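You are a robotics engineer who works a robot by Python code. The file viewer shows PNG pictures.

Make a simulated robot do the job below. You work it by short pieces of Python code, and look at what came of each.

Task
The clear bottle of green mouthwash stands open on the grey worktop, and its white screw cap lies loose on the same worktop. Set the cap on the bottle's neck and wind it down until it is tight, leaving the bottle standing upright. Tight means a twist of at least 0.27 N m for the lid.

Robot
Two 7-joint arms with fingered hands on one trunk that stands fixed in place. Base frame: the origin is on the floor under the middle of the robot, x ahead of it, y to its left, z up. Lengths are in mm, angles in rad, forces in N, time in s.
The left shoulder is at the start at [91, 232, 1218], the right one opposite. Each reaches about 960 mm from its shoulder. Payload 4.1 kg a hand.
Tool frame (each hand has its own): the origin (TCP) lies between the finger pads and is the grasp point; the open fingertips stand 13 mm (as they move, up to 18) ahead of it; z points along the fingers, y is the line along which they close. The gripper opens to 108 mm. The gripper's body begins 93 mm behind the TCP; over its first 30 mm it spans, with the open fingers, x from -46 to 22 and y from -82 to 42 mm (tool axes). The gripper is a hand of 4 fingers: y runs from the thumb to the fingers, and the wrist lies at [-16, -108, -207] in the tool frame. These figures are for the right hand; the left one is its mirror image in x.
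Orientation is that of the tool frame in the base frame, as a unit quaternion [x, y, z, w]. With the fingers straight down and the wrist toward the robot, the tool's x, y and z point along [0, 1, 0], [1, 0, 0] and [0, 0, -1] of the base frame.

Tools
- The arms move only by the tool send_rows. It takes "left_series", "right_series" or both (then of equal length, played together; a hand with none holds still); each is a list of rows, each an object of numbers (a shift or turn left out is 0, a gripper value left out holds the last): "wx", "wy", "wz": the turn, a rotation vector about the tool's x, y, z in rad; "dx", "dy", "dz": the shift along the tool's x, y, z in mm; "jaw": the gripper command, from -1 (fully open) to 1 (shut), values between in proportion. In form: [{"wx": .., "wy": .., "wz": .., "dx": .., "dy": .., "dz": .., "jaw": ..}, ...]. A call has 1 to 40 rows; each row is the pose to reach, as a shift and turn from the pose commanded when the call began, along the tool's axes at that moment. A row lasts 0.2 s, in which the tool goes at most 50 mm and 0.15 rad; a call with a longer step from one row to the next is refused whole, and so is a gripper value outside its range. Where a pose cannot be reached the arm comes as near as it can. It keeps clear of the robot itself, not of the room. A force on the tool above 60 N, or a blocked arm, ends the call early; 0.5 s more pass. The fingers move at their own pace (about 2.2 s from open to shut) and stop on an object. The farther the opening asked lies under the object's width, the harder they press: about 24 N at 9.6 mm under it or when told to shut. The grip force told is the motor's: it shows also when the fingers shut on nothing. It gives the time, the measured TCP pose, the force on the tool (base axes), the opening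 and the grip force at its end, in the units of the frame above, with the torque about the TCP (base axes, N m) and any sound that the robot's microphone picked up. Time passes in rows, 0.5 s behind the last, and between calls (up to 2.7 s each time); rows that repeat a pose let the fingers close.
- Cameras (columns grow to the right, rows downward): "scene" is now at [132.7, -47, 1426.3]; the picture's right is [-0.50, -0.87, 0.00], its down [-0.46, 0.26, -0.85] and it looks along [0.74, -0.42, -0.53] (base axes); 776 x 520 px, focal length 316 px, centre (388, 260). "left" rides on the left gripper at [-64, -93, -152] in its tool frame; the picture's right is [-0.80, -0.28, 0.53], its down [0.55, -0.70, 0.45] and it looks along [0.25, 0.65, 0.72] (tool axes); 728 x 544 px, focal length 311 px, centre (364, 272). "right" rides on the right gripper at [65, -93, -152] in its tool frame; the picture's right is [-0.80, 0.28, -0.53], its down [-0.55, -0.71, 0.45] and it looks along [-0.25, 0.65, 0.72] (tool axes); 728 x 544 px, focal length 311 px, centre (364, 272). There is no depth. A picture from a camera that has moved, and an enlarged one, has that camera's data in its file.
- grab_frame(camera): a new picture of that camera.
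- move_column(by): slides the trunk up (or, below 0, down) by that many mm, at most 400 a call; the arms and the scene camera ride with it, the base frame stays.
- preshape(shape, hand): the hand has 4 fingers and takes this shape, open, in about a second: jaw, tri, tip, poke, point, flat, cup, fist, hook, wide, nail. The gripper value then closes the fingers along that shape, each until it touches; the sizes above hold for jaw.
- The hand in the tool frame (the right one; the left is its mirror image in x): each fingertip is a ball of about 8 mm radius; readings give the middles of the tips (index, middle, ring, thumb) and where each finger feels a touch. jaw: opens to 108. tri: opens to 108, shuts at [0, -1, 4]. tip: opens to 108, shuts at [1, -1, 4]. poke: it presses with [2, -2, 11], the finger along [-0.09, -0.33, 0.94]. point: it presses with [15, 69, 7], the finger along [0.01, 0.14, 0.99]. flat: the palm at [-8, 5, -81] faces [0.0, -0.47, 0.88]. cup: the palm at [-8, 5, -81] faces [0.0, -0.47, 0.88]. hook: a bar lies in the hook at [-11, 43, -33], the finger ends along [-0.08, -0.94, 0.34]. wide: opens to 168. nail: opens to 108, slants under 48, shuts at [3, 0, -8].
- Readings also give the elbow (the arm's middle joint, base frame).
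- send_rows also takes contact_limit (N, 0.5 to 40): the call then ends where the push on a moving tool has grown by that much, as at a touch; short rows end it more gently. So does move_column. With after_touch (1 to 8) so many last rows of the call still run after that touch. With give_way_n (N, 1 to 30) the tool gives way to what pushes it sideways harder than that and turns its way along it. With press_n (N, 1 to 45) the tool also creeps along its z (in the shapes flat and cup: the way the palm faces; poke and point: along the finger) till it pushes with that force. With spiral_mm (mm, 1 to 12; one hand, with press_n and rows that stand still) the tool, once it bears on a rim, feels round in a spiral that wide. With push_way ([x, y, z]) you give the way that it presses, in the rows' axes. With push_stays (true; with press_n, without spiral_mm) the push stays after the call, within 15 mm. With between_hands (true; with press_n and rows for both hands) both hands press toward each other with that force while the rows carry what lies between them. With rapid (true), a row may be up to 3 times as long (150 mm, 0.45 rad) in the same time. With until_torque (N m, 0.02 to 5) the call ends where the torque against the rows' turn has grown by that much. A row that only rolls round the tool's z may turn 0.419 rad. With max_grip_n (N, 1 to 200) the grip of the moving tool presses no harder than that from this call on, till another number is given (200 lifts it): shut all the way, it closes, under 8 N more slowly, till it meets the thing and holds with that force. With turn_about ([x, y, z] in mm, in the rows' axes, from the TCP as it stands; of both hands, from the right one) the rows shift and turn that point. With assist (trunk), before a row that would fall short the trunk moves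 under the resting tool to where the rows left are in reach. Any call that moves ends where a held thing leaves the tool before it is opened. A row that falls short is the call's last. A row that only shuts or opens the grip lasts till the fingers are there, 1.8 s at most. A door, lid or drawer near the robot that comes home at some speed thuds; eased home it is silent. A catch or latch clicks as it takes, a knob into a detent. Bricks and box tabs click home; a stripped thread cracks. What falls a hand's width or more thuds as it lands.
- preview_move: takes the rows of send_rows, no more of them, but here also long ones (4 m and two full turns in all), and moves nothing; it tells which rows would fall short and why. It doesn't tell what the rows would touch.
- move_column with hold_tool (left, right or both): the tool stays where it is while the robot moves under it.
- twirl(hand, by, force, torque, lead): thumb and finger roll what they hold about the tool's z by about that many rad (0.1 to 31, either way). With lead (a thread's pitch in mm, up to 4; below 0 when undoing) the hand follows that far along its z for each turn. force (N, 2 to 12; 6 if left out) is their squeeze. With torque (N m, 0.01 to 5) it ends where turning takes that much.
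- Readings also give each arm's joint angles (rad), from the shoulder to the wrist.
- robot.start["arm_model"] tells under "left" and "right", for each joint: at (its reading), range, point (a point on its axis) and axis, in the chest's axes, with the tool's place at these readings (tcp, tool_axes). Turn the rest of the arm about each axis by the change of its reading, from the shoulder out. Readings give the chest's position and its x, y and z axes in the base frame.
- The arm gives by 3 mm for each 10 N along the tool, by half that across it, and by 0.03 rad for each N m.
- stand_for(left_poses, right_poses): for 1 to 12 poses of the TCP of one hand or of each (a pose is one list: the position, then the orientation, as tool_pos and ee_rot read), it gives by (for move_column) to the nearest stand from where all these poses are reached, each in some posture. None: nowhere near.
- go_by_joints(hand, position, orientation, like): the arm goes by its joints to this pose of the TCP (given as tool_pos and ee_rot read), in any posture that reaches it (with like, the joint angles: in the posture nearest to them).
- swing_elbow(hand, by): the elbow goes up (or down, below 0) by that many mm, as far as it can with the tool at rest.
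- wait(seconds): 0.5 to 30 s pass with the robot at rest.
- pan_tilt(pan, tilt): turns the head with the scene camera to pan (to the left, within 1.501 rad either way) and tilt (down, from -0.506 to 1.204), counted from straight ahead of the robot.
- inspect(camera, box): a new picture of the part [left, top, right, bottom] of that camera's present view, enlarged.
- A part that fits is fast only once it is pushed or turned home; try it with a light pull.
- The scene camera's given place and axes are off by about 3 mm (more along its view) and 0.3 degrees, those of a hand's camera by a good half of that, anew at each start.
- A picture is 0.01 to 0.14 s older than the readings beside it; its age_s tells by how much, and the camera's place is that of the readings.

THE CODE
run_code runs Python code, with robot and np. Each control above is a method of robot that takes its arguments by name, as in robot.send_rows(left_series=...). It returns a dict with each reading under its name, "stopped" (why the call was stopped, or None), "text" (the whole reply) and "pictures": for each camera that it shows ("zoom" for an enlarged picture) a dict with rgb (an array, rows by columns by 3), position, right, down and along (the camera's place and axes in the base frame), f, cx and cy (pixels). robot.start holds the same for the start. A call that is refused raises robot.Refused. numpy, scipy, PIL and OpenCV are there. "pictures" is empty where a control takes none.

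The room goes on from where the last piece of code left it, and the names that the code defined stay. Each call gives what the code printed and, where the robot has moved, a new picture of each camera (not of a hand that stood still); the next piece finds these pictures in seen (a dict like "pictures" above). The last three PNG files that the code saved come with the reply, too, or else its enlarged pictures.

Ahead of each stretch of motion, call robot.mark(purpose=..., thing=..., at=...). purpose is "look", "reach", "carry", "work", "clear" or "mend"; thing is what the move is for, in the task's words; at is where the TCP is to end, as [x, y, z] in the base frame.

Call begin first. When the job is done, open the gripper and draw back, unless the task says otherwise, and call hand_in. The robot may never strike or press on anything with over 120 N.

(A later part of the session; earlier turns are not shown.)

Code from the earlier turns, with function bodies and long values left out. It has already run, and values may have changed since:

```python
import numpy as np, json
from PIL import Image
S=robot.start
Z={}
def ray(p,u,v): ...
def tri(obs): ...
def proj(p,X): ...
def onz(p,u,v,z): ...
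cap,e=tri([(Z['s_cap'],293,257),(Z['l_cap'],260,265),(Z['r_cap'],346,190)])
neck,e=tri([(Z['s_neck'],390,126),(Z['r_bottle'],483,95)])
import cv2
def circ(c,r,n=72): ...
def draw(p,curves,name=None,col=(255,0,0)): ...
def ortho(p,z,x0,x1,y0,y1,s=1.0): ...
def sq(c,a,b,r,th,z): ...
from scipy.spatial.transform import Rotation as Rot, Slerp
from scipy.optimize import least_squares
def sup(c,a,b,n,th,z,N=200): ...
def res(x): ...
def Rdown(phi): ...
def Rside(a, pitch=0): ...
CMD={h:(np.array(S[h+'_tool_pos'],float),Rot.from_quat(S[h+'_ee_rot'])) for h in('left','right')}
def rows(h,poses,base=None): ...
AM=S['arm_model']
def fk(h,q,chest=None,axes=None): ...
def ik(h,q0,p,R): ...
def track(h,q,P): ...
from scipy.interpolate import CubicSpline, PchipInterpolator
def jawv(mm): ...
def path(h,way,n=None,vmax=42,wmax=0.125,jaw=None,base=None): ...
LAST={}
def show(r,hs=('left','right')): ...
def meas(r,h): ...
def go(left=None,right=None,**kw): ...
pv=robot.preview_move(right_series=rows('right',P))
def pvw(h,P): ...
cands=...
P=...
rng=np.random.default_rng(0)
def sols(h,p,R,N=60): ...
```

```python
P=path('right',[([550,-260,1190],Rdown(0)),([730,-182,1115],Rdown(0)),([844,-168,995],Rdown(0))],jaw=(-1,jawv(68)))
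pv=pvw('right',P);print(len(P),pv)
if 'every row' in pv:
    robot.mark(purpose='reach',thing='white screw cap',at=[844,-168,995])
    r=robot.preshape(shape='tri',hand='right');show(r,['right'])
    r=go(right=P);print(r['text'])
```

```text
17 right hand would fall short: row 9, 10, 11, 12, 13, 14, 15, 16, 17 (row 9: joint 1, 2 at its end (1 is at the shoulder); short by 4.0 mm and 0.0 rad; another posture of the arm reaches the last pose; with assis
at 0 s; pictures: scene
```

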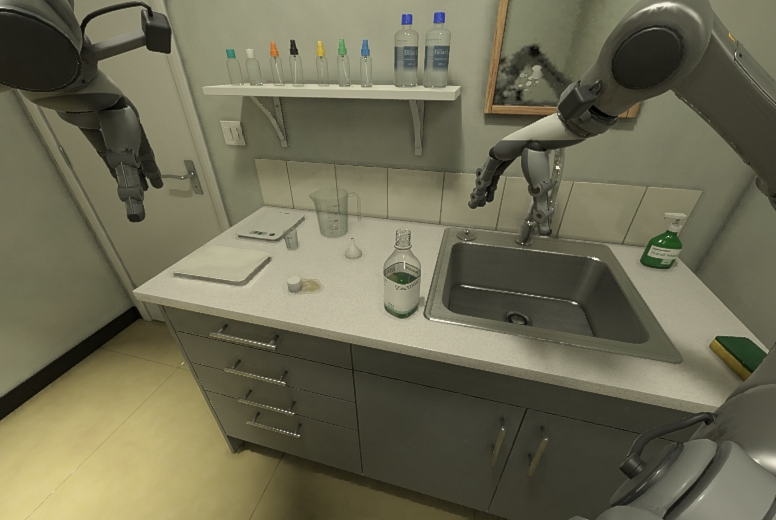

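```python
fam={'C':[([520,-260,1180],0),([700,-180,1100],0),([844,-168,995],0)],
'D':[([600,-265,1215],-10),([770,-182,1130],-15),([844,-168,995],-15)],
'E':[([600,-310,1230],0),([790,-200,1150],0),([844,-168,995],0)],
'G':[([480,-320,1165],0),([650,-200,1110],0),([790,-170,1050],0),([844,-168,995],0)],
'H':[([470,-300,1130],0),([640,-190,1080],0),([790,-170,1040],0),([844,-168,995],0)],
'I':[([540,-370,1210],0),([720,-230,1150],0),([844,-168,995],0)]}
for k,w in fam.items():
    ok=[]
    for i in range(6):
        ww=[(np.array(p)+(rng.uniform(-10,10,3) if i and j<len(w)-1 else 0),Rdown(a)) for j,(p,a) in enumerate(w)]
        ok.append('every row' in pvw('right',path('right',ww)))
    print(k,ok)
q0=np.array(AM['right']['at']);q1=np.array([1.4,0.75,-1.25,0.95,-1.9,0.95,-2.57])
for _ in range(3):q1,e=ik('right',q1,np.array([844,-168,995.]),Rdown(0))
print(np.round(q1,2).tolist(),e)
for s in np.linspace(0,1,11):
    p,R,pts=fk('right',q0+(q1-q0)*s);print(p,R.as_matrix()[:,2].round(2).tolist(),pts[3],pts[5])
```

```text
C [True, True, True, True, True, True]
D [True, True, True, True, True, True]
E [True, True, True, True, True, True]
G [True, True, True, True, True, True]
H [True, True, True, True, True, True]
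I [True, True, True, True, True, True]
[1.46, 0.7, -1.25, 0.88, -1.88, 1.02, -2.58] 1.1081054077809586e-08
[ 415.8 -417.6 1236.7] [0.0, -0.0, -1.0] [ 104.7 -617.5 1255.2] [ 307.1 -433.8 1443.4]
[ 462.4 -431.6 1217.5] [0.02, 0.15, -0.99] [ 127.6 -619.3 1220.1] [ 350.2 -473.8 1418.5]
[ 512.9 -435.2 1190.3] [0.02, 0.28, -0.96] [ 158.8 -615.  1189.1] [ 400.2 -499.2 1385.2]
[ 565.5 -425.5 1157.3] [0.0, 0.38, -0.93] [ 196.6 -604.  1164.2] [ 455.4 -506.3 1347.4]
[ 617.9 -401.5 1121.4] [-0.02, 0.43, -0.9] [ 238.9 -586.3 1146.9] [ 513.1 -493.7 1309.3]
[ 667.1 -365.1 1085.4] [-0.06, 0.46, -0.89] [ 283.3 -561.8 1138.2] [ 569.2 -462.6 1274.3]
[ 710.9 -320.4 1051.7] [-0.09, 0.44, -0.9] [ 327.3 -530.9 1138.4] [ 619.9 -416.2 1244.9]
[ 748.7 -273.2 1022.6] [-0.11, 0.38, -0.92] [ 368.4 -494.4 1147.4] [ 662.4 -359.6 1222.3]
[ 781.7 -229.3 1000.9] [-0.11, 0.29, -0.95] [ 404.5 -453.1 1164.4] [ 695.3 -298.7 1207.1]
[ 812.4 -193.5  990.1] [-0.07, 0.16, -0.98] [ 433.7 -408.  1188.3] [ 719.2 -238.9 1199.9]
[ 844. -168.  995.] [0.0, -0.0, -1.0] [ 454.5 -360.2 1217.6] [ 735.7 -184.2 1201.9]
at 0 s; pictures: scene
```

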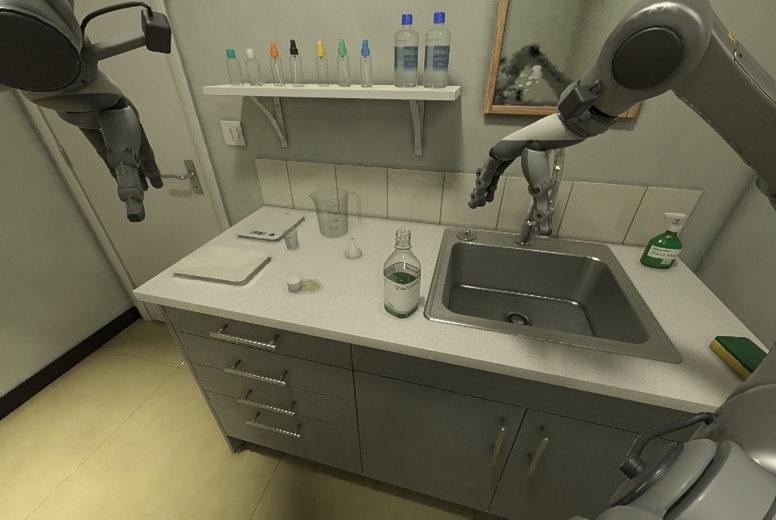

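```python
P=path('right',[(p,Rdown(a)) for p,a in fam['C']],jaw=(-1,jawv(68)))
robot.mark(purpose='reach',thing='white screw cap',at=[844,-168,995])
r=robot.preshape(shape='tri',hand='right');show(r,['right'])
pv=pvw('right',P);print(len(P),pv)
if 'every row' in pv:
    r=go(right=P);print(r['text'])
```

```text
t 0.9 stopped: None
   right_tool_pos [419.5, -419.1, 1235.0]
   right_ee_rot [0.707, 0.707, 0.0, -0.001]
   right_contact_force [0.8, -0.6, -0.1]
   right_torque [0.01, 0.02, 0.0]
   right_opening 105.6
   right_finger_force 0.1
   right_fingertips [[9.9, 61.0, 3.1], [-9.6, 61.2, 3.7], [-26.5, -8.0, -57.6], [-6.7, -61.0, 2.1]]
   right_joint angles [0.122, 1.676, 0.644, 1.963, -1.463, 1.646, -2.656]
   right_elbow [104.3, -617.1, 1255.6]
   trunk travel left (down, up) [-700.0, 240.0]
   chest position [3.9, -2.6, 1192.0]
17 right hand would fall short: row 10, 11, 12, 13, 14, 15, 16, 17 (row 10: joint 1, 2 at its end (1 is at the shoulder); short by 36.0 mm and 0.0 rad; another posture of the arm reaches the last pose; with assist
at 1 s; pictures: scene
```

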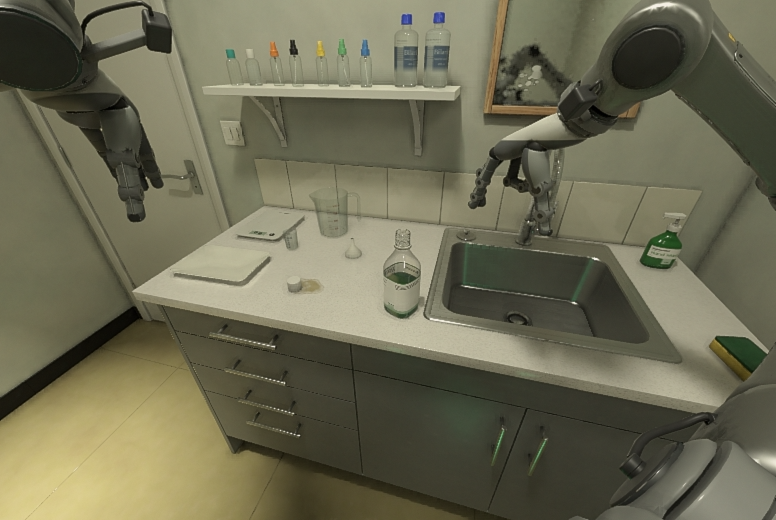

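```python
for k,w in fam.items():
    ww=[(p,Rdown(a)) for p,a in w]
    print(k,'nojaw',pvw('right',path('right',ww))[:70],'| jaw',pvw('right',path('right',ww,jaw=(-1,jawv(68))))[:70])
```

```text
C nojaw every row is in reach | jaw right hand would fall short: row 10, 11, 12, 13, 14, 15, 16, 17 (row 1
D nojaw every row is in reach | jaw right hand would fall short: row 9, 10, 11, 12, 13, 14, 15, 16, 17, 18
E nojaw every row is in reach | jaw right hand would fall short: row 9, 10, 11, 12, 13, 14, 15, 16, 17, 18
G nojaw every row is in reach | jaw right hand would fall short: row 10, 11, 12, 13, 14, 15, 16, 17 (row 1
H nojaw every row is in reach | jaw right hand would fall short: row 10, 11, 12, 13, 14, 15, 16, 17, 18 (r
I nojaw every row is in reach | jaw right hand would fall short: row 10, 11, 12, 13, 14, 15, 16, 17 (row 1
at 1 s; pictures: scene
```

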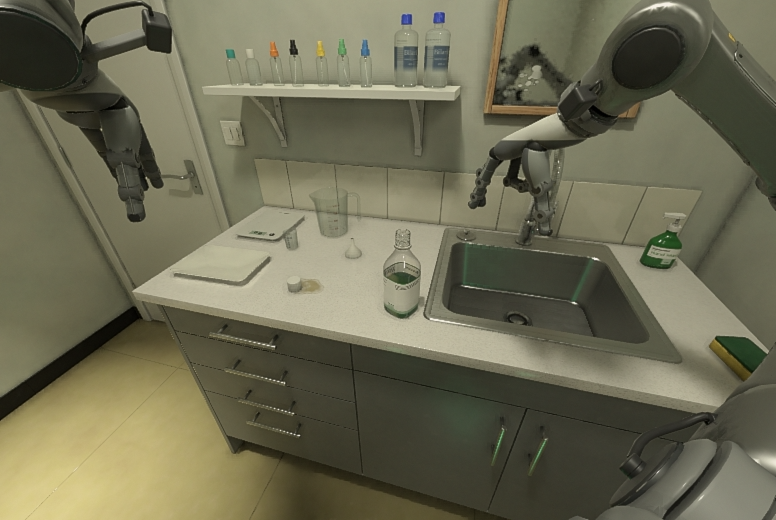

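```python
P=path('right',[([540,-270,1190],Rdown(0)),([720,-182,1115],Rdown(0)),([844,-168,1000],Rdown(0))])
pv=pvw('right',P);print(len(P),pv)
if 'every row' in pv:
    robot.mark(purpose='reach',thing='white screw cap',at=[844,-168,1000])
    r=go(right=P);print(r['text'])
```

```text
17 every row is in reach
t: 6.1
left_tool_pos: [612.0, 29.0, 1289.3]
left_ee_rot: [0.706, 0.708, -0.001, -0.002]
left_contact_force: [-1.0, -0.7, -0.2]
left_torque: [0.01, -0.01, 0.0]
left_opening: 107.6
left_finger_force: 0.0
left_shape: jaw
left_fingertips: [[-9.8, 61.1, 3.4], [9.3, 60.8, 3.6], [27.5, 62.3, -0.1], [7.0, -60.6, 2.0]]
left_joint angles: [1.756, 0.756, -0.908, 1.894, 1.335, -1.868, 1.422]
left_elbow: [436.1, 348.1, 1340.5]
right_tool_pos: [841.7, -168.8, 1002.1]
right_ee_rot: [0.707, 0.708, 0.0, -0.001]
right_contact_force: [-0.2, -0.5, -0.8]
right_torque: [0.0, -0.01, 0.0]
right_opening: 105.6
right_finger_force: 0.0
right_shape: tri
right_fingertips: [[9.9, 61.0, 3.1], [-9.6, 61.2, 3.7], [-27.2, -8.1, -58.9], [-6.7, -61.0, 2.1]]
right_joint angles: [1.279, 0.637, -0.754, 0.962, -2.25, 1.237, -2.665]
right_elbow: [449.6, -363.1, 1158.6]
right joints allow a turn about the tool's z of: [1.222, -0.175]
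trunk travel left (down, up): [-700.0, 240.0]
chest position: [5.8, 0.1, 1193.6]
chest axes: [[1.0, 0.0, -0.0051], [0.0, 1.0, 0.0005], [0.0051, -0.0005, 1.0]]
head pan, tilt: [-0.52, 0.55]
at 6 s; pictures: scene, right
```

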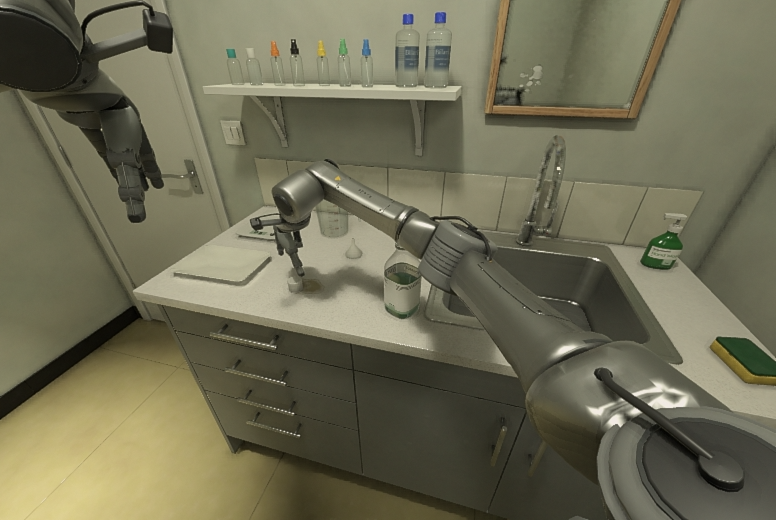

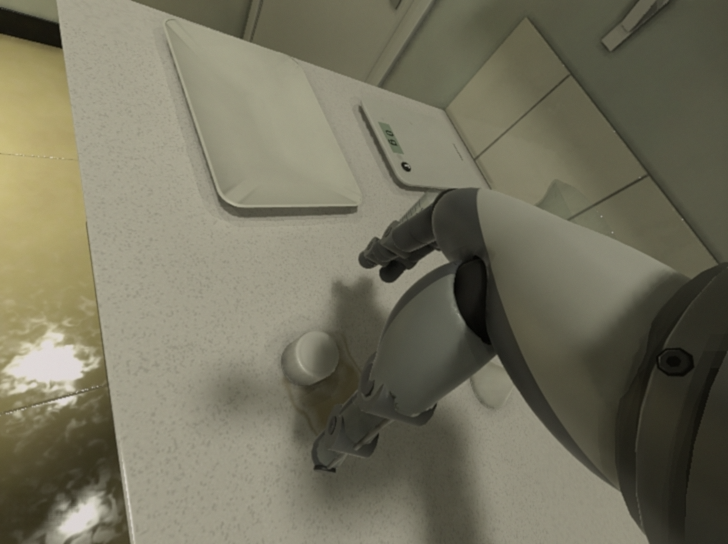

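```python
Z['r_cap2']=robot.inspect(camera='right',box=[255,315,365,397])['pictures']['zoom']
Z['l_cap2']=robot.inspect(camera='left',box=[440,150,640,300])['pictures']['zoom']
for k in('r_cap2','l_cap2'):
    draw(Z[k],[circ(cap,17.5),circ([cap[0],cap[1],919],18)],k+'.png');print({a:b for a,b in Z[k].items() if a!='rgb'})
lf=robot.grab_frame(camera='left')['pictures']['left'];Image.fromarray(lf['rgb']).save('lf.png')
```

```text
{'position': array([ 750.1, -103.6, 1153.5]), 'right': array([ 0.3, -0.8,  0.5]), 'down': array([-0.7, -0.5, -0.4]), 'along': array([ 0.6, -0.2, -0.7]), 'f': 2058.1, 'cx': 721.4, 'cy': -283.9, 'age_s': 0.076}
{'position': array([ 518.7,  -35.1, 1441.1]), 'right': array([-0.3, -0.8, -0.5]), 'down': array([-0.7,  0.5, -0.4]), 'along': array([ 0.6,  0.3, -0.7]), 'f': 1127.8, 'cx': -274.3, 'cy': 442.5, 'age_s': 0.102}
at 6 s; pictures: r_cap2.png, l_cap2.png, lf.png
```

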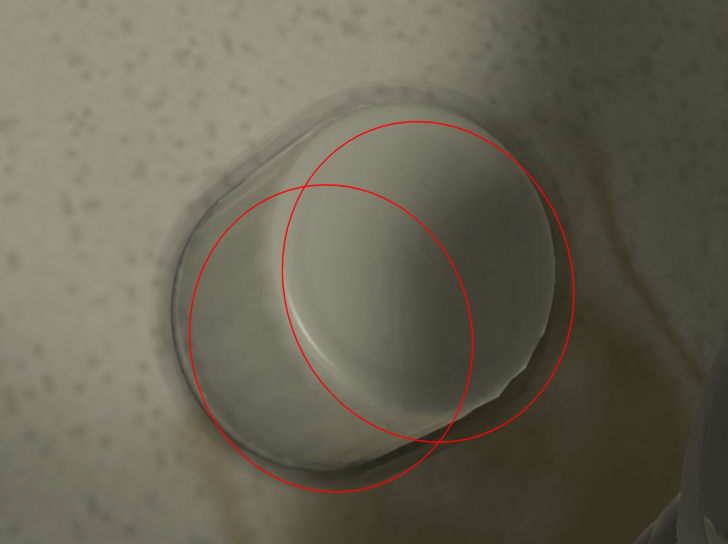

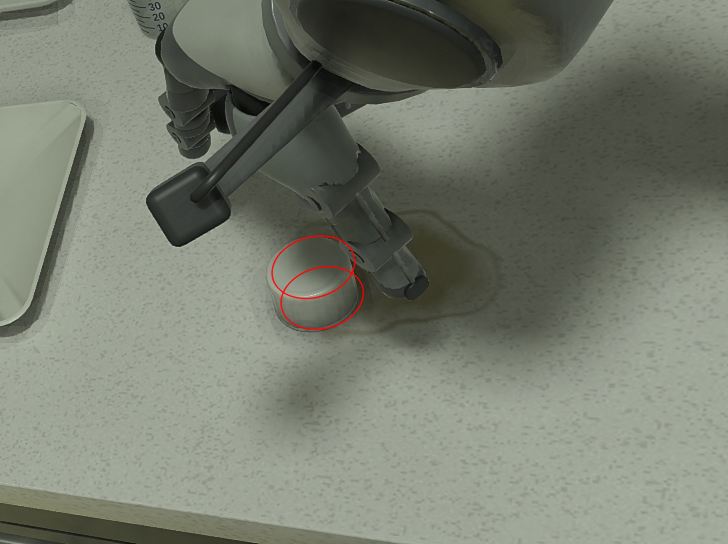

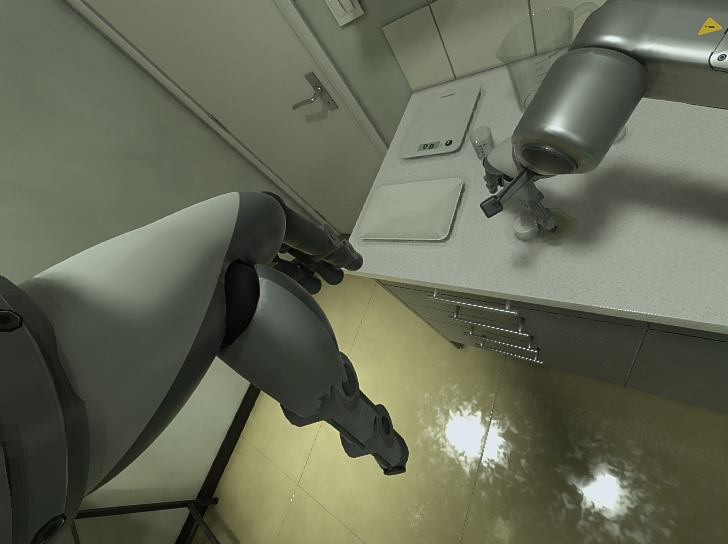

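```python
o=[(Z['s_cap'],293,257),(Z['l_cap'],260,265),(Z['r_cap'],346,190),(Z['r_cap2'],411,263)]
print(tri(o),tri(o[2:]),tri(o+[o[3]]*3))
for z in(944,946,948):print(onz(Z['r_cap2'],411,263,z))
print(rows('right',[([844,-165.5,941],Rdown(0))]))
```

```text
(array([ 845.2, -167.2,  945.1]), [3.2, 1.2, 1.4, 1.9]) (array([ 845.9, -166. ,  942.8]), [0.1, 0.1]) (array([ 845.5, -166.5,  944.4]), [4.1, 1.2, 0.9, 1.1, 1.1, 1.1, 1.1])
[ 845.3 -165.5  944. ]
[ 844.4 -165.   946. ]
[ 843.5 -164.4  948. ]
[{'dx': 2.5000000000000004, 'dy': 0.0, 'dz': 59.000000000000014, 'wx': 0.0, 'wy': 0.0, 'wz': 0.0}]
at 6 s; pictures: none, as the robot has not moved
```

```python
def sync(h,keepR=True):
    p,R=meas(LAST['r'],h);CMD[h]=(p,CMD[h][1] if keepR else R)
CMD['right']=(meas(r,'right')[0],Rdown(0));CMD['left']=meas(r,'left')
g=np.array([845.3,-165.8,940.0])
P=path('right',[([845.3,-165.8,975],Rdown(0)),(g,Rdown(0))],n=6,jaw=(-1,jawv(56)))
P+=[(g,Rdown(0),1.0)]
pv=pvw('right',P);print(pv)
if 'every row' in pv:
    robot.mark(purpose='reach',thing='white screw cap',at=g.tolist())
    r=go(right=P);print(r['text'])
    Z['r_held']=robot.inspect(camera='right',box=[280,270,440,390])['pictures']['zoom']
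    Z['l_held']=robot.inspect(camera='left',box=[475,185,585,267])['pictures']['zoom']
    Z['s_held']=robot.inspect(camera='scene',box=[250,245,340,305])['pictures']['zoom']
```

```text
every row is in reach
t: 9.3
left_tool_pos: [612.1, 29.1, 1289.3]
left_ee_rot: [0.706, 0.708, -0.001, -0.002]
left_contact_force: [-0.6, 0.1, -0.3]
left_torque: [0.0, -0.03, 0.03]
left_opening: 107.6
left_finger_force: 0.0
left_shape: jaw
left_fingertips: [[-9.8, 61.1, 3.4], [9.3, 60.8, 3.6], [27.5, 62.3, -0.1], [7.0, -60.6, 2.0]]
left_joint angles: [1.758, 0.756, -0.906, 1.89, 1.337, -1.869, 1.421]
left_elbow: [437.6, 346.9, 1341.4]
right_tool_pos: [846.1, -163.9, 938.5]
right_ee_rot: [0.707, 0.708, 0.0, -0.001]
right_contact_force: [-0.2, 0.0, -0.1]
right_torque: [0.03, 0.0, -0.02]
right_opening: 32.7
right_finger_force: 11.1
right_shape: tri
right_fingertips: [[8.8, 18.1, 4.6], [-8.8, 22.6, 4.2], [-26.3, -7.8, -59.9], [-2.0, -28.1, 2.5]]
right_touch: [[5.7, 13.1, 4.2], [-8.0, 16.0, 3.6], -, [-2.2, -20.8, 1.8]]
right_joint angles: [1.215, 0.592, -0.766, 0.916, -2.293, 1.145, -2.665]
right_elbow: [452.4, -351.4, 1128.1]
right joints allow a turn about the tool's z of: [1.047, -0.175]
trunk travel left (down, up): [-700.0, 240.0]
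chest position: [6.9, 0.8, 1191.8]
chest axes: [[1.0, 0.0, -0.0052], [0.0, 1.0, 0.0004], [0.0052, -0.0004, 1.0]]
head pan, tilt: [-0.52, 0.55]
at 9 s; pictures: scene, right, 095_zoom.png, 096_zoom.png, 097_zoom.png
```

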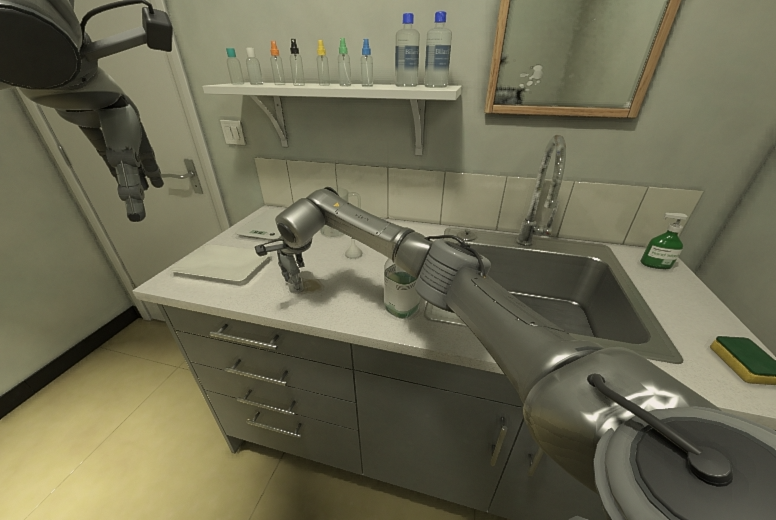

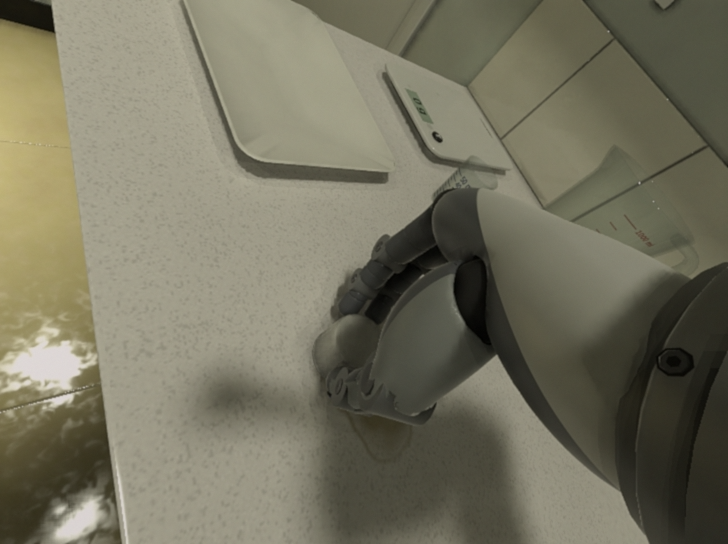

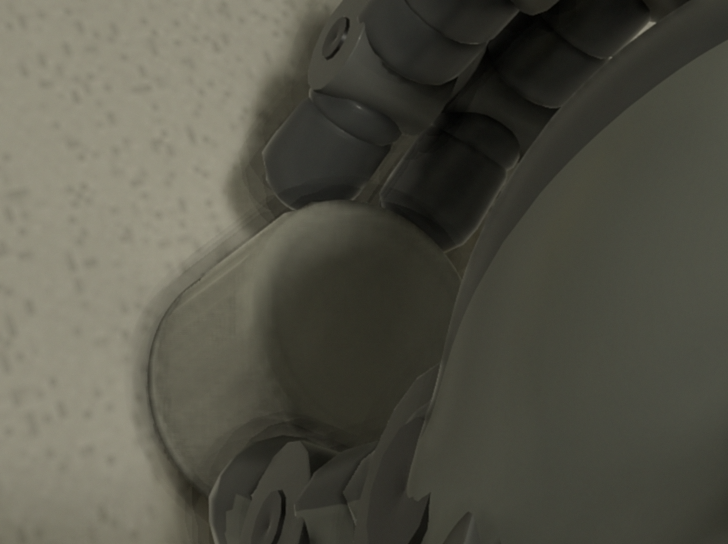

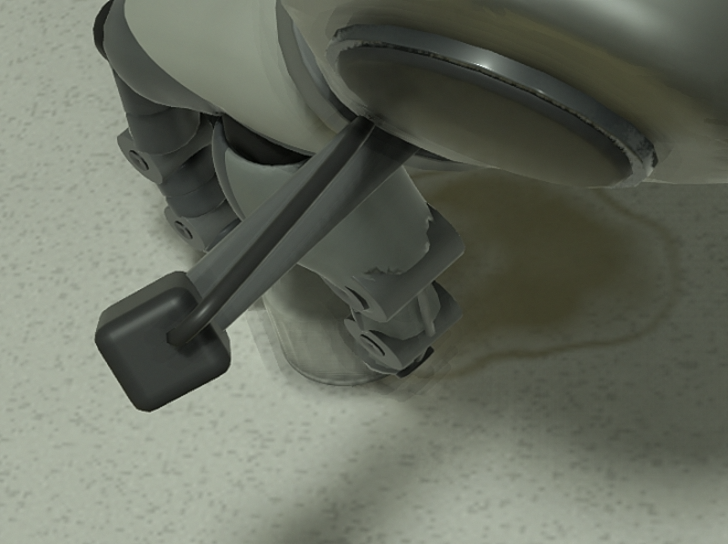

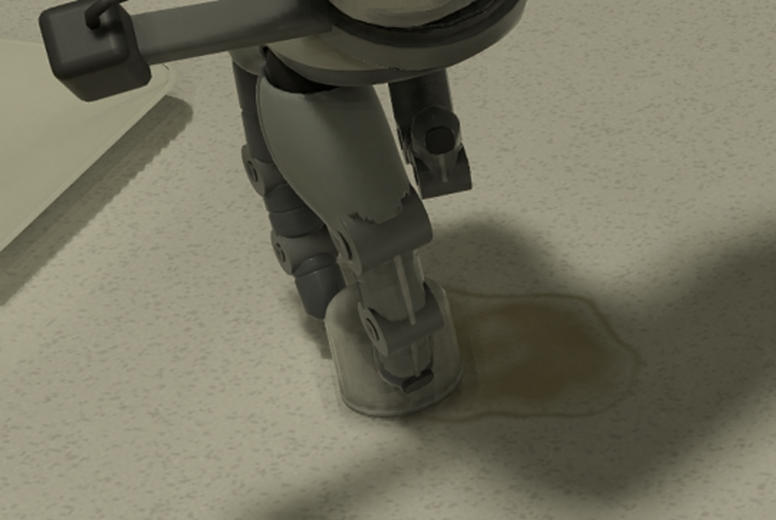

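```python
R_GRASP=r
CMD['right']=(meas(r,'right')[0],Rdown(0));CMD['left']=meas(r,'left')
RL=Rside(-72,10);zl=RL.as_matrix()[:,2];bot=np.array([630,-370,1000.])
pre=bot-100*zl
PR=path('right',[([846,-165,1010],Rdown(0)),([815,-195,1130],Rdown(0)),([730,-280,1200],Rdown(3)),([633,-365,1205],Rdown(5))],n=20)
PL=path('left',[([570,-40,1150],Rside(-78,52)),([575,-170,1045],Rside(-72,18)),(pre,RL)],n=20)
print(robot.preview_move(left_series=rows('left',PL),right_series=rows('right',PR))['text'])
print('left in',pvw('left',PL+[(bot,RL)]))
def segd(a,b,c,d):
    s=np.linspace(0,1,25)[:,None];A=a+(b-a)*s;C=c+(d-c)*s;return np.linalg.norm(A[:,None]-C[None],axis=2).min()
ql=np.array(r['left_joint angles']);qr=np.array(r['right_joint angles'])
b0,b1=np.array([630,-370,920.]),np.array([630,-370,1128.])
for (pl,Rl,_),(pr,Rr,_) in zip(PL,PR):
    ql,el=ik('left',ql,pl,Rl);qr,er=ik('right',qr,pr,Rr);L=fk('left',ql)[2];Rp=fk('right',qr)[2]
    cl=pl+Rl.apply([-64,-93,-152]);cr=pr+Rr.apply([65,-93,-152]);fl=pl+Rl.apply([0,65,-30])
    sl=[(L[3],L[5]),(L[5],pl),(L[5],cl),(L[5],fl)];sr=[(Rp[2],Rp[3]),(Rp[3],Rp[5]),(Rp[5],pr),(Rp[5],cr)]
    print(pl,pr,'arms %.0f'%min(segd(*a,*b) for a in sl for b in sr),'Rarm-bottle %.0f'%min(segd(*a,b0,b1) for a in sr),'Lwrist',L[5],'j7 %.2f %.2f'%(ql[6],qr[6]))
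def camat(h,p,R):
    o,rt,dn,al={'left':([-64,-93,-152],[-0.80,-0.28,0.53],[0.55,-0.70,0.45],[0.25,0.65,0.72]),'right':([65,-93,-152],[-0.80,0.28,-0.53],[-0.55,-0.71,0.45],[-0.25,0.65,0.72])}[h]
    return dict(position=p+R.apply(o),right=R.apply(rt),down=R.apply(dn),along=R.apply(al),f=311,cx=364,cy=272)
for p in(pre,bot):print(proj(camat('left',p,RL),[neck,neck+[0,0,30],neck+[0,0,60]]))
```

```text
every row is in reach
left fingertips at the last pose, as now bent (base frame): [[658.0, -262.0, 1027.0], [657.0, -259.0, 1008.0], [656.0, -252.0, 991.0], [540.0, -295.0, 1011.0]]
right fingertips at the last pose, as now bent (base frame): [[650.0, -355.0, 1201.0], [656.0, -373.0, 1202.0], [627.0, -393.0, 1266.0], [605.0, -370.0, 1204.0]]
left in every row is in reach
[ 608.6   27.6 1281.6] [ 846.1 -163.9  949. ] arms 258 Rarm-bottle 111 Lwrist [ 500.2   49.1 1488.1] j7 1.45 -2.68
[ 601.9   23.7 1266.5] [ 846.1 -164.1  969.7] arms 233 Rarm-bottle 112 Lwrist [ 491.3   57.  1470.2] j7 1.53 -2.68
[ 594.    17.3 1247.8] [ 846.  -164.6  995.3] arms 205 Rarm-bottle 117 Lwrist [ 480.5   64.9 1447. ] j7 1.64 -2.69
[ 586.9    9.4 1229.4] [ 845.6 -165.6 1020.5] arms 182 Rarm-bottle 125 Lwrist [ 470.    70.8 1422.9] j7 1.74 -2.70
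[ 580.7    0.1 1211.4] [ 842.4 -168.9 1046.8] arms 167 Rarm-bottle 133 Lwrist [ 460.3   74.7 1397.9] j7 1.84 -2.70
[ 575.8  -10.2 1193.7] [ 836.5 -174.6 1073.2] arms 161 Rarm-bottle 143 Lwrist [ 451.5   76.8 1372.1] j7 1.93 -2.71
[ 572.2  -21.4 1176.3] [ 828.7 -181.9 1098.1] arms 166 Rarm-bottle 154 Lwrist [ 443.9   77.1 1345.6] j7 2.01 -2.71
[ 570.3  -33.3 1159.2] [ 819.9 -190.2 1119.8] arms 178 Rarm-bottle 164 Lwrist [ 437.7   75.9 1318.4] j7 2.09 -2.71
[ 570.   -45.8 1142.4] [ 810.6 -199.3 1137.6] arms 195 Rarm-bottle 173 Lwrist [ 432.7   73.7 1289.7] j7 2.15 -2.71
[ 570.2  -60.8 1124.9] [ 798.1 -212.1 1154.9] arms 216 Rarm-bottle 184 Lwrist [ 427.8   68.6 1258.4] j7 2.20 -2.72
[ 570.7  -78.1 1107.3] [ 782.6 -227.9 1171.3] arms 241 Rarm-bottle 195 Lwrist [ 423.3   59.8 1226. ] j7 2.25 -2.73
[ 571.4  -97.5 1090.1] [ 765.4 -245.4 1185.2] arms 246 Rarm-bottle 191 Lwrist [ 419.3   47.7 1193.3] j7 2.30 -2.74
[ 572.2 -118.5 1074. ] [ 747.3 -263.4 1195.3] arms 247 Rarm-bottle 172 Lwrist [ 415.8   32.5 1161. ] j7 2.35 -2.75
[ 573.3 -140.7 1059.6] [ 729.5 -280.5 1200.1] arms 247 Rarm-bottle 152 Lwrist [ 412.7   14.6 1129.9] j7 2.41 -2.75
[ 574.6 -163.8 1047.7] [ 711.7 -296.9 1201.7] arms 245 Rarm-bottle 132 Lwrist [ 410.2   -5.7 1100.9] j7 2.47 -2.76
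[ 577.2 -188.2 1038.1] [ 693.1 -313.5 1203.1] arms 237 Rarm-bottle 113 Lwrist [ 411.4  -28.4 1081.2] j7 2.52 -2.76
[ 583.  -215.5 1029.7] [ 673.8 -330.5 1204.1] arms 228 Rarm-bottle 96 Lwrist [ 416.8  -54.3 1065.2] j7 2.56 -2.77
[ 590.9 -245.1 1022.7] [ 653.7 -347.6 1204.8] arms 218 Rarm-bottle 83 Lwrist [ 424.3  -82.8 1050.5] j7 2.62 -2.78
[ 596.7 -265.8 1019. ] [ 640.  -359.2 1205. ] arms 213 Rarm-bottle 78 Lwrist [ 429.9 -102.9 1041.6] j7 2.66 -2.79
[ 599.6 -276.3 1017.4] [ 633. -365. 1205.] arms 210 Rarm-bottle 77 Lwrist [ 432.7 -113.2 1037.4] j7 2.68 -2.79
[[577.9 277.6]
 [622.3 249. ]
 [672.  216.9]]
[[570.1 179.7]
 [638.9 126.3]
 [720.9  62.8]]
at 9 s; pictures: scene
```

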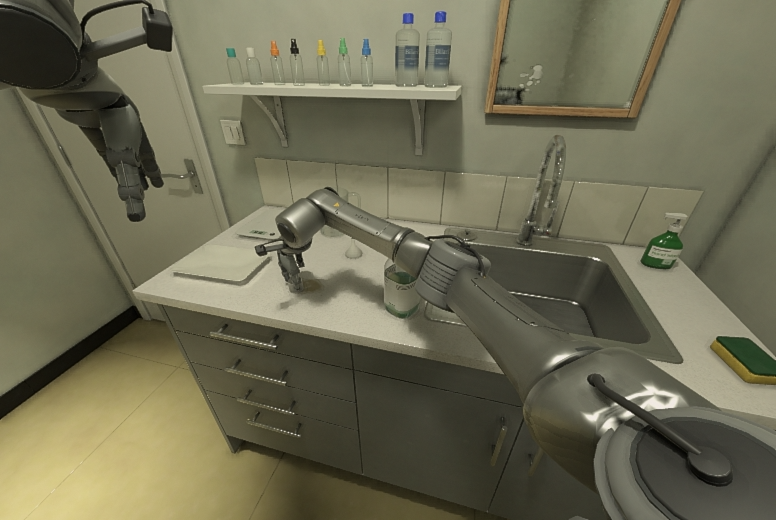

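```python
robot.mark(purpose='carry',thing='white screw cap',at=[633,-365,1205])
r=go(left=PL,right=PR);print(r['text'])
```

```text
t: 14.6
left_tool_pos: [598.4, -275.1, 1018.2]
left_ee_rot: [0.453, 0.619, -0.377, 0.519]
left_contact_force: [-1.2, 0.2, 0.2]
left_torque: [0.01, 0.01, 0.02]
left_opening: 107.7
left_finger_force: 0.0
left_shape: jaw
left_fingertips: [[-9.8, 61.1, 3.4], [9.2, 61.3, 4.3], [27.5, 62.3, -0.1], [7.0, -60.6, 2.0]]
left_joint angles: [0.834, 0.093, -1.178, 1.653, -0.452, -0.955, 2.705]
left_elbow: [370.0, 207.6, 941.9]
right_tool_pos: [633.1, -366.3, 1206.5]
right_ee_rot: [0.675, 0.737, 0.001, 0.0]
right_contact_force: [0.0, 0.0, -0.4]
right_torque: [0.0, 0.0, 0.01]
right_opening: 28.7
right_finger_force: 16.7
right_shape: tri
right_fingertips: [[9.0, 16.4, 3.8], [-9.1, 21.0, 3.5], [-27.5, -4.4, -71.2], [-1.9, -25.0, 2.1]]
right_touch: [[5.2, 13.5, 2.9], [-8.4, 17.8, 3.3], -, [-2.5, -20.0, 2.1]]
right_joint angles: [1.133, 1.307, -0.426, 1.571, -1.792, 1.588, -2.787]
right_elbow: [294.7, -558.4, 1234.0]
left joints allow a turn about the tool's z of: [0.698, -1.396]
right joints allow a turn about the tool's z of: [2.618, -0.175]
trunk travel left (down, up): [-700.0, 240.0]
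chest position: [4.4, -2.5, 1193.2]
chest axes: [[1.0, 0.0, -0.004], [0.0001, 1.0, 0.0021], [0.004, -0.0021, 1.0]]
head pan, tilt: [-0.52, 0.55]
at 15 s; pictures: scene, right, left
```

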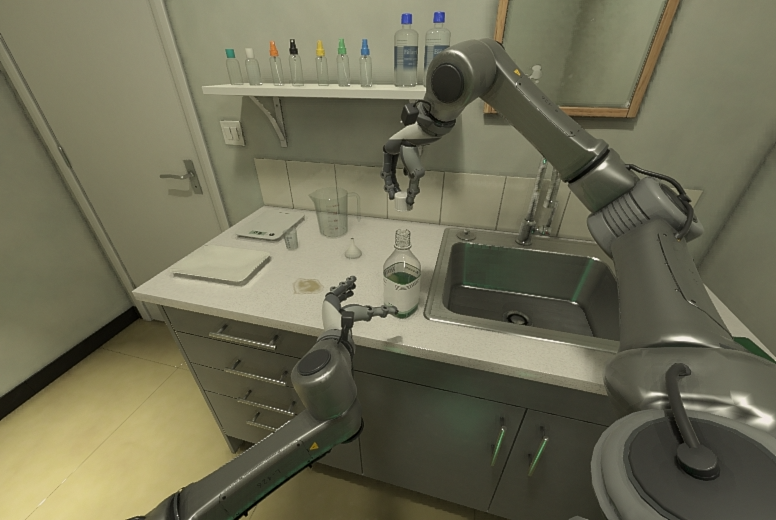

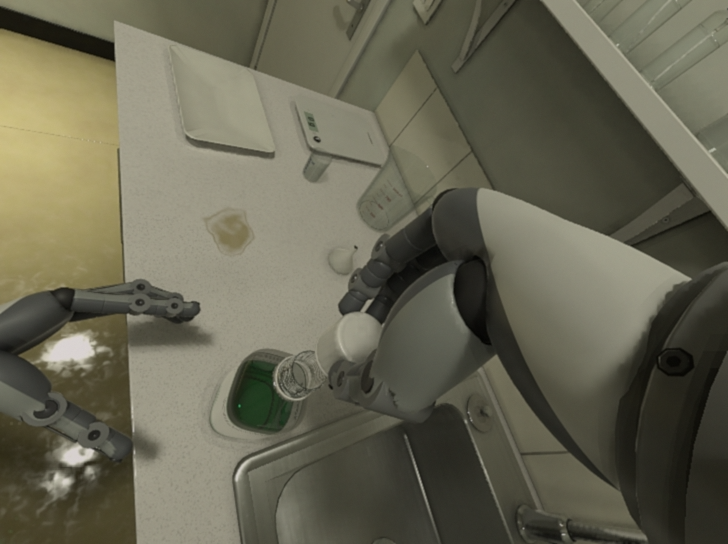

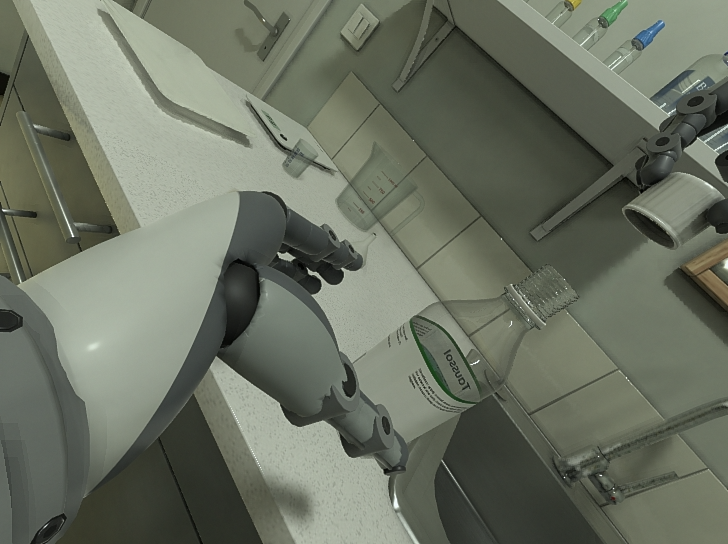

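```python
H1=r
Z['h_r']=robot.inspect(camera='right',box=[255,300,400,408])['pictures']['zoom']
Z['h_ln']=robot.inspect(camera='left',box=[480,250,610,347])['pictures']['zoom']
Z['h_lc']=robot.inspect(camera='left',box=[608,160,728,260])['pictures']['zoom']
Z['h_s']=robot.inspect(camera='scene',box=[350,185,455,255])['pictures']['zoom']
for k in('h_r','h_ln','h_lc','h_s'):Image.fromarray(Z[k]['rgb']).save('/tmp/'+k+'.png')
Image.fromarray(np.hstack([draw(Z['h_r'],[circ(neck,15.3)]),draw(Z['h_ln'],[circ(neck,15.3)])])).save('a.png')
Image.fromarray(np.hstack([Z['h_lc']['rgb'][:520],draw(Z['h_s'],[circ(neck,15.3)])])).save('b.png')
```

```text
at 15 s; pictures: h_s.png, a.png, b.png
```

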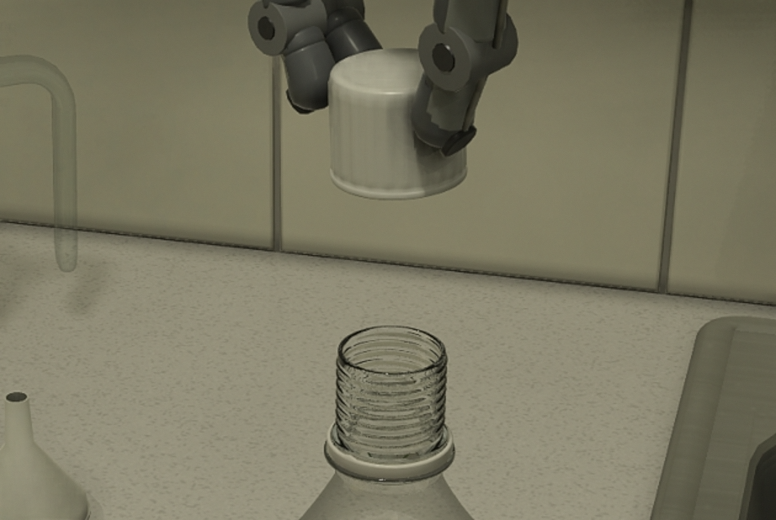

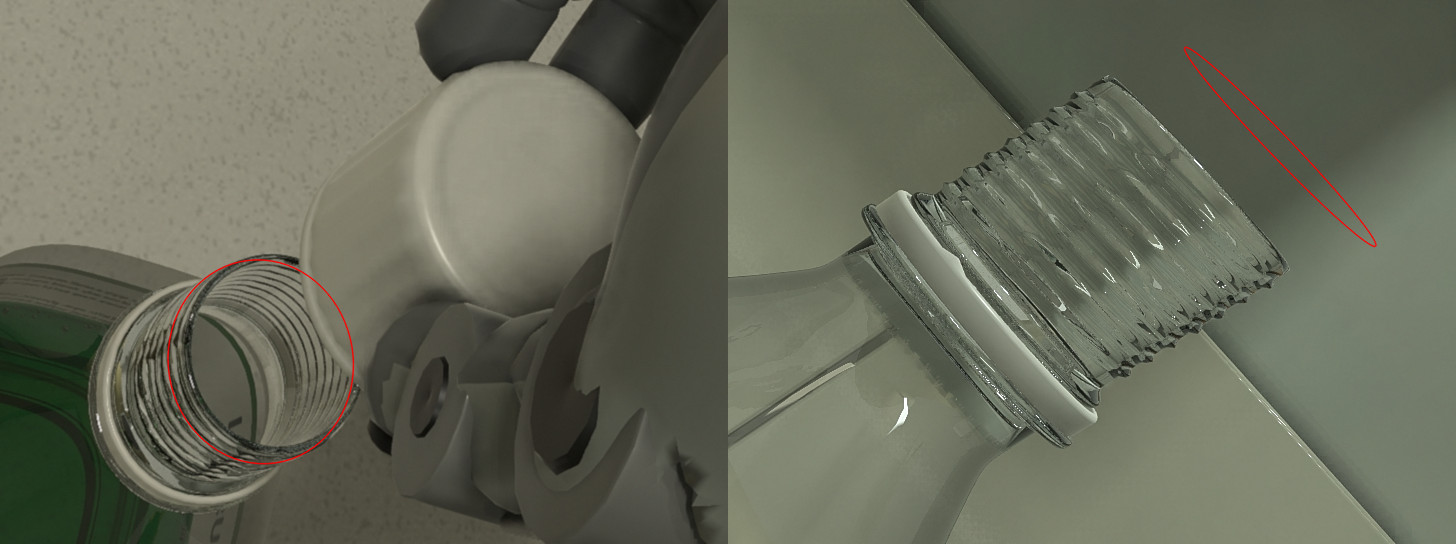

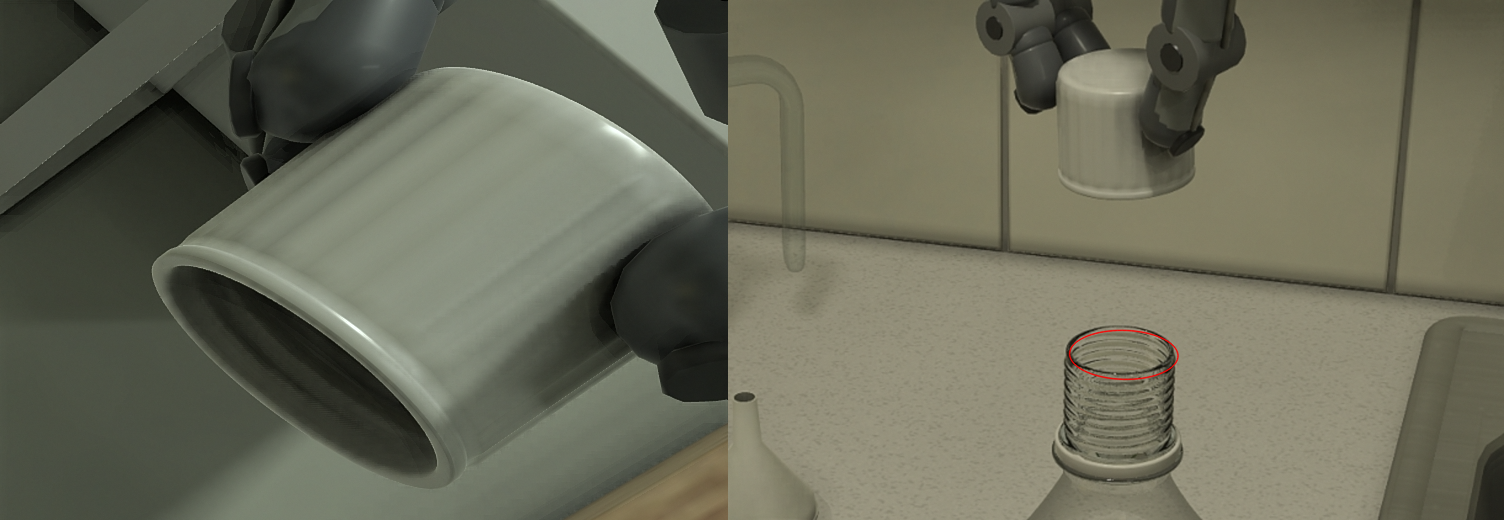

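```python
on=[(Z['s_neck'],390,126),(Z['r_bottle'],483,95),(Z['h_r'],273,355),(Z['h_ln'],471,173),(Z['h_s'],392,350)]
print(tri(on),tri(on[2:4]),tri(on[1:4]),tri(on[1:3]))
def fitcirc(obs,x0,free_tilt=False,rfix=None):
    def model(x):
        n=np.array([x[4],x[5],1.]) if free_tilt else np.array([0,0,1.]);n/=np.linalg.norm(n)
        a=np.cross([0,1,0],n);a/=np.linalg.norm(a);b=np.cross(n,a);t=np.linspace(0,2*np.pi,721)[:,None]
        return x[:3]+(rfix or x[3])*(np.cos(t)*a+np.sin(t)*b)
    def f(x):
        C=model(x);out=[]
        for p,pts in obs:
            q=proj(p,C);sc=np.linalg.norm(x[:3]-p['position'])/p['f']
            A,Bq=q[:-1],q[1:];D=Bq-A
            for u in pts:
                s=np.clip(((u-A)*D).sum(1)/(D*D).sum(1),0,1);out.append(np.linalg.norm(A+s[:,None]*D-u,axis=1).min()*sc)
        return out
    s=least_squares(f,np.array(x0,float),x_scale=[1,1,1,1,.03,.03][:len(x0)]);return s.x,float(np.sqrt(np.mean(s.fun**2))),model(s.x)
rim_r=[(298,257),(265,255),(230,266),(200,293),(182,335),(184,385),(203,425),(235,451),(275,459),(320,445),(348,415),(359,388)]
rim_l=[(380,75),(395,82),(440,125),(490,178),(540,235),(561,268)]
rim_s=[(338,350),(350,334),(390,326),(430,334),(446,351),(430,368),(392,375),(352,366)]
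x,e,C=fitcirc([(Z['h_r'],rim_r),(Z['h_ln'],rim_l)],[635,-371,1121,15.3]);print('neck r+l',x,e);N1=x
print('neck r only',fitcirc([(Z['h_r'],rim_r)],[635,-371,1121,15.3],rfix=x[3])[:2])
capb_l=[(152,268),(160,300),(190,345),(250,403),(320,452),(390,482),(432,489),(452,470),(440,425),(400,372),(340,317),(270,274),(210,252),(170,252)]
capb_r=[(330,175),(312,205),(301,250),(305,295),(325,340),(352,368)]
capb_s=[(330,175),(340,188),(365,197),(400,199),(435,195),(460,186),(467,175)]
x,e,C2=fitcirc([(Z['h_lc'],capb_l),(Z['h_r'],capb_r)],[631,-370,1186,18.5,0,0],True);print('cap bottom',x[:4],x[4:]*57.3,e)
x,e,C3=fitcirc([(Z['h_lc'],capb_l),(Z['h_r'],capb_r),(Z['h_s'],capb_s)],[631,-370,1186,18.5,0,0],True);print('cap bottom 3',x[:4],x[4:]*57.3,e)
Image.fromarray(np.hstack([draw(Z['h_r'],[C,C2]),draw(Z['h_ln'],[C])])).save('a.png')
Image.fromarray(np.hstack([draw(Z['h_lc'],[C2])[:520],draw(Z['h_s'],[C,C2])])).save('b.png')
```

```text
(array([ 635.6, -372. , 1123.1]), [2.9, 2.0, 1.6, 3.6, 2.8]) (array([ 635.6, -372.8, 1119.5]), [0.2, 0.2]) (array([ 635.5, -371.7, 1120.3]), [1.6, 1.1, 0.9]) (array([ 633.2, -371. , 1124. ]), [0.7, 0.7])
neck r+l [ 635.6 -373.  1119.9   16. ] 0.2815479481644234
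neck r only (array([ 635.9, -373.2, 1118.9,   15.3]), 0.2606017754261137)
cap bottom [ 633.4 -371.1 1175.9   18.7] [ 3.6 -1.5] 0.2651122563948287
cap bottom 3 [ 634.  -371.7 1176.4   18.7] [ 4.6 -1.6] 1.4131773605199995
at 15 s; pictures: a.png, b.png
```

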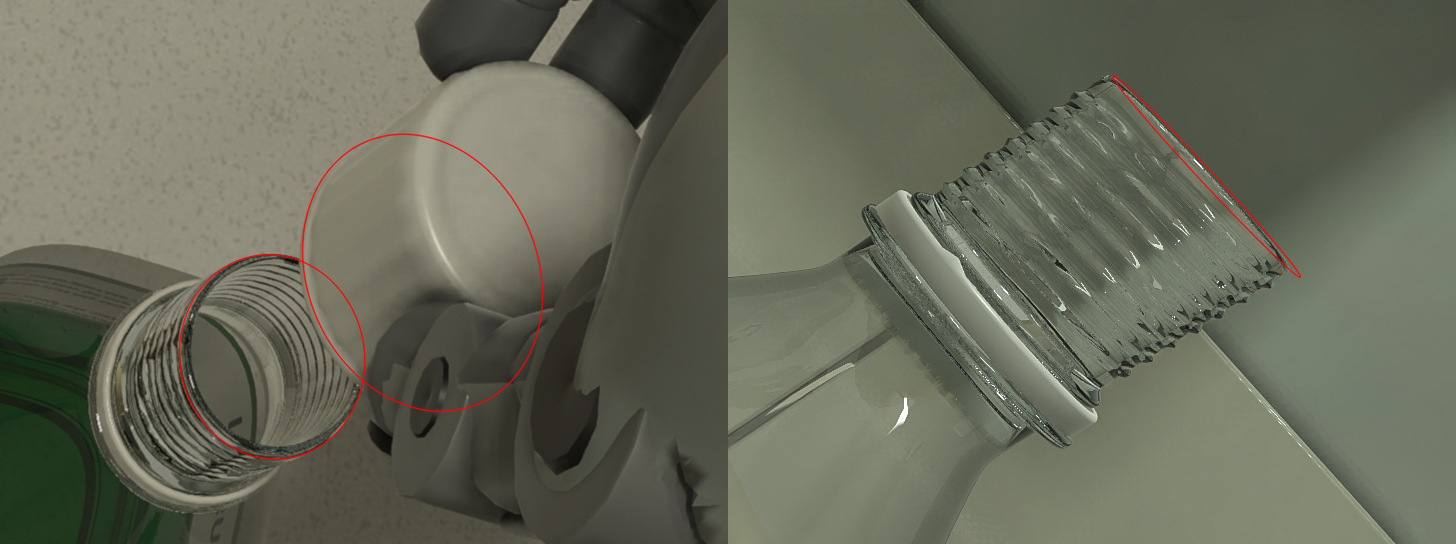

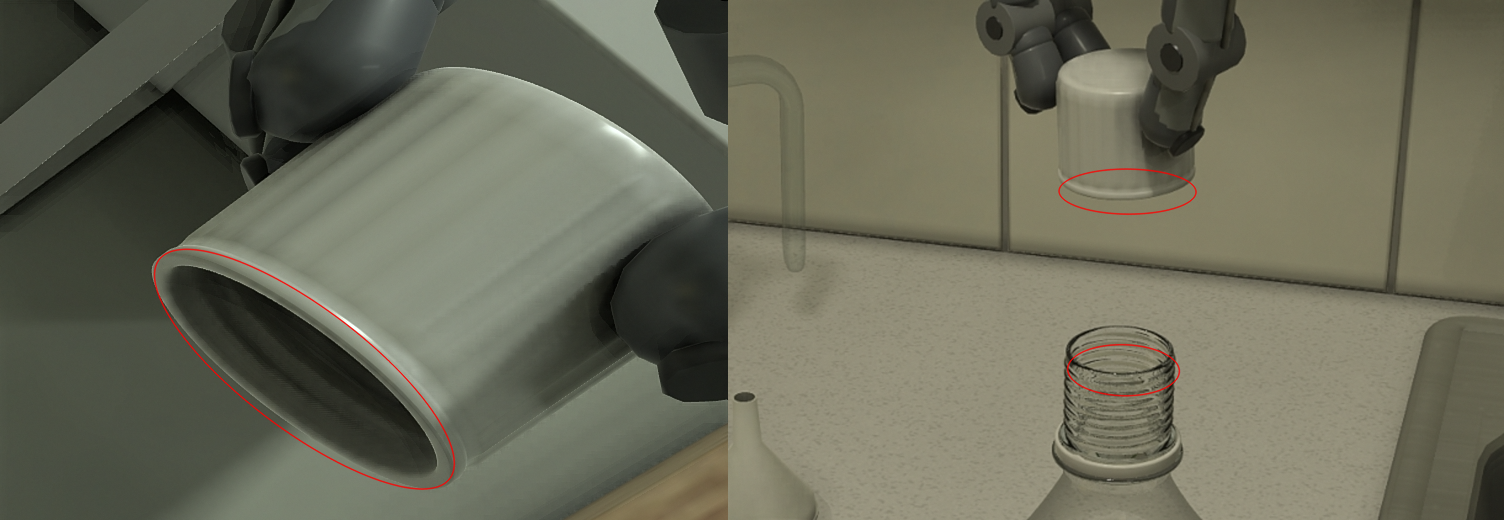

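```python
def enh(im,lo=None,hi=None,s=1.5):
    g=im.astype(float);lo=np.percentile(g,1) if lo is None else lo;hi=np.percentile(g,99) if hi is None else hi
    g=np.clip((g-lo)/(hi-lo),0,1)**0.7*255
    return cv2.resize(g.astype(np.uint8),None,fx=s,fy=s,interpolation=cv2.INTER_CUBIC)
def grid(im,x0,y0,s,step=50):
    im=im.copy()
    for x in range(int(np.ceil(x0/step))*step,int(x0+im.shape[1]/s),step):
        cv2.putText(im,str(x),(int((x-x0+.5)*s),12),0,0.4,(255,255,0))
        for y in range(int(np.ceil(y0/step))*step,int(y0+im.shape[0]/s),step):
            cv2.drawMarker(im,(int((x-x0+.5)*s),int((y-y0+.5)*s)),(255,255,0),cv2.MARKER_CROSS,5);cv2.putText(im,str(y),(0,int((y-y0+.5)*s)),0,0.4,(255,255,0))
    return im
Image.fromarray(grid(enh(Z['h_lc']['rgb'][40:510,130:728],s=2),130,40,2)).save('a.png')
Image.fromarray(grid(enh(Z['h_s']['rgb'][30:220,300:500],s=4),300,30,4,20)).save('b.png')
```

```text
at 15 s; pictures: a.png, b.png
```

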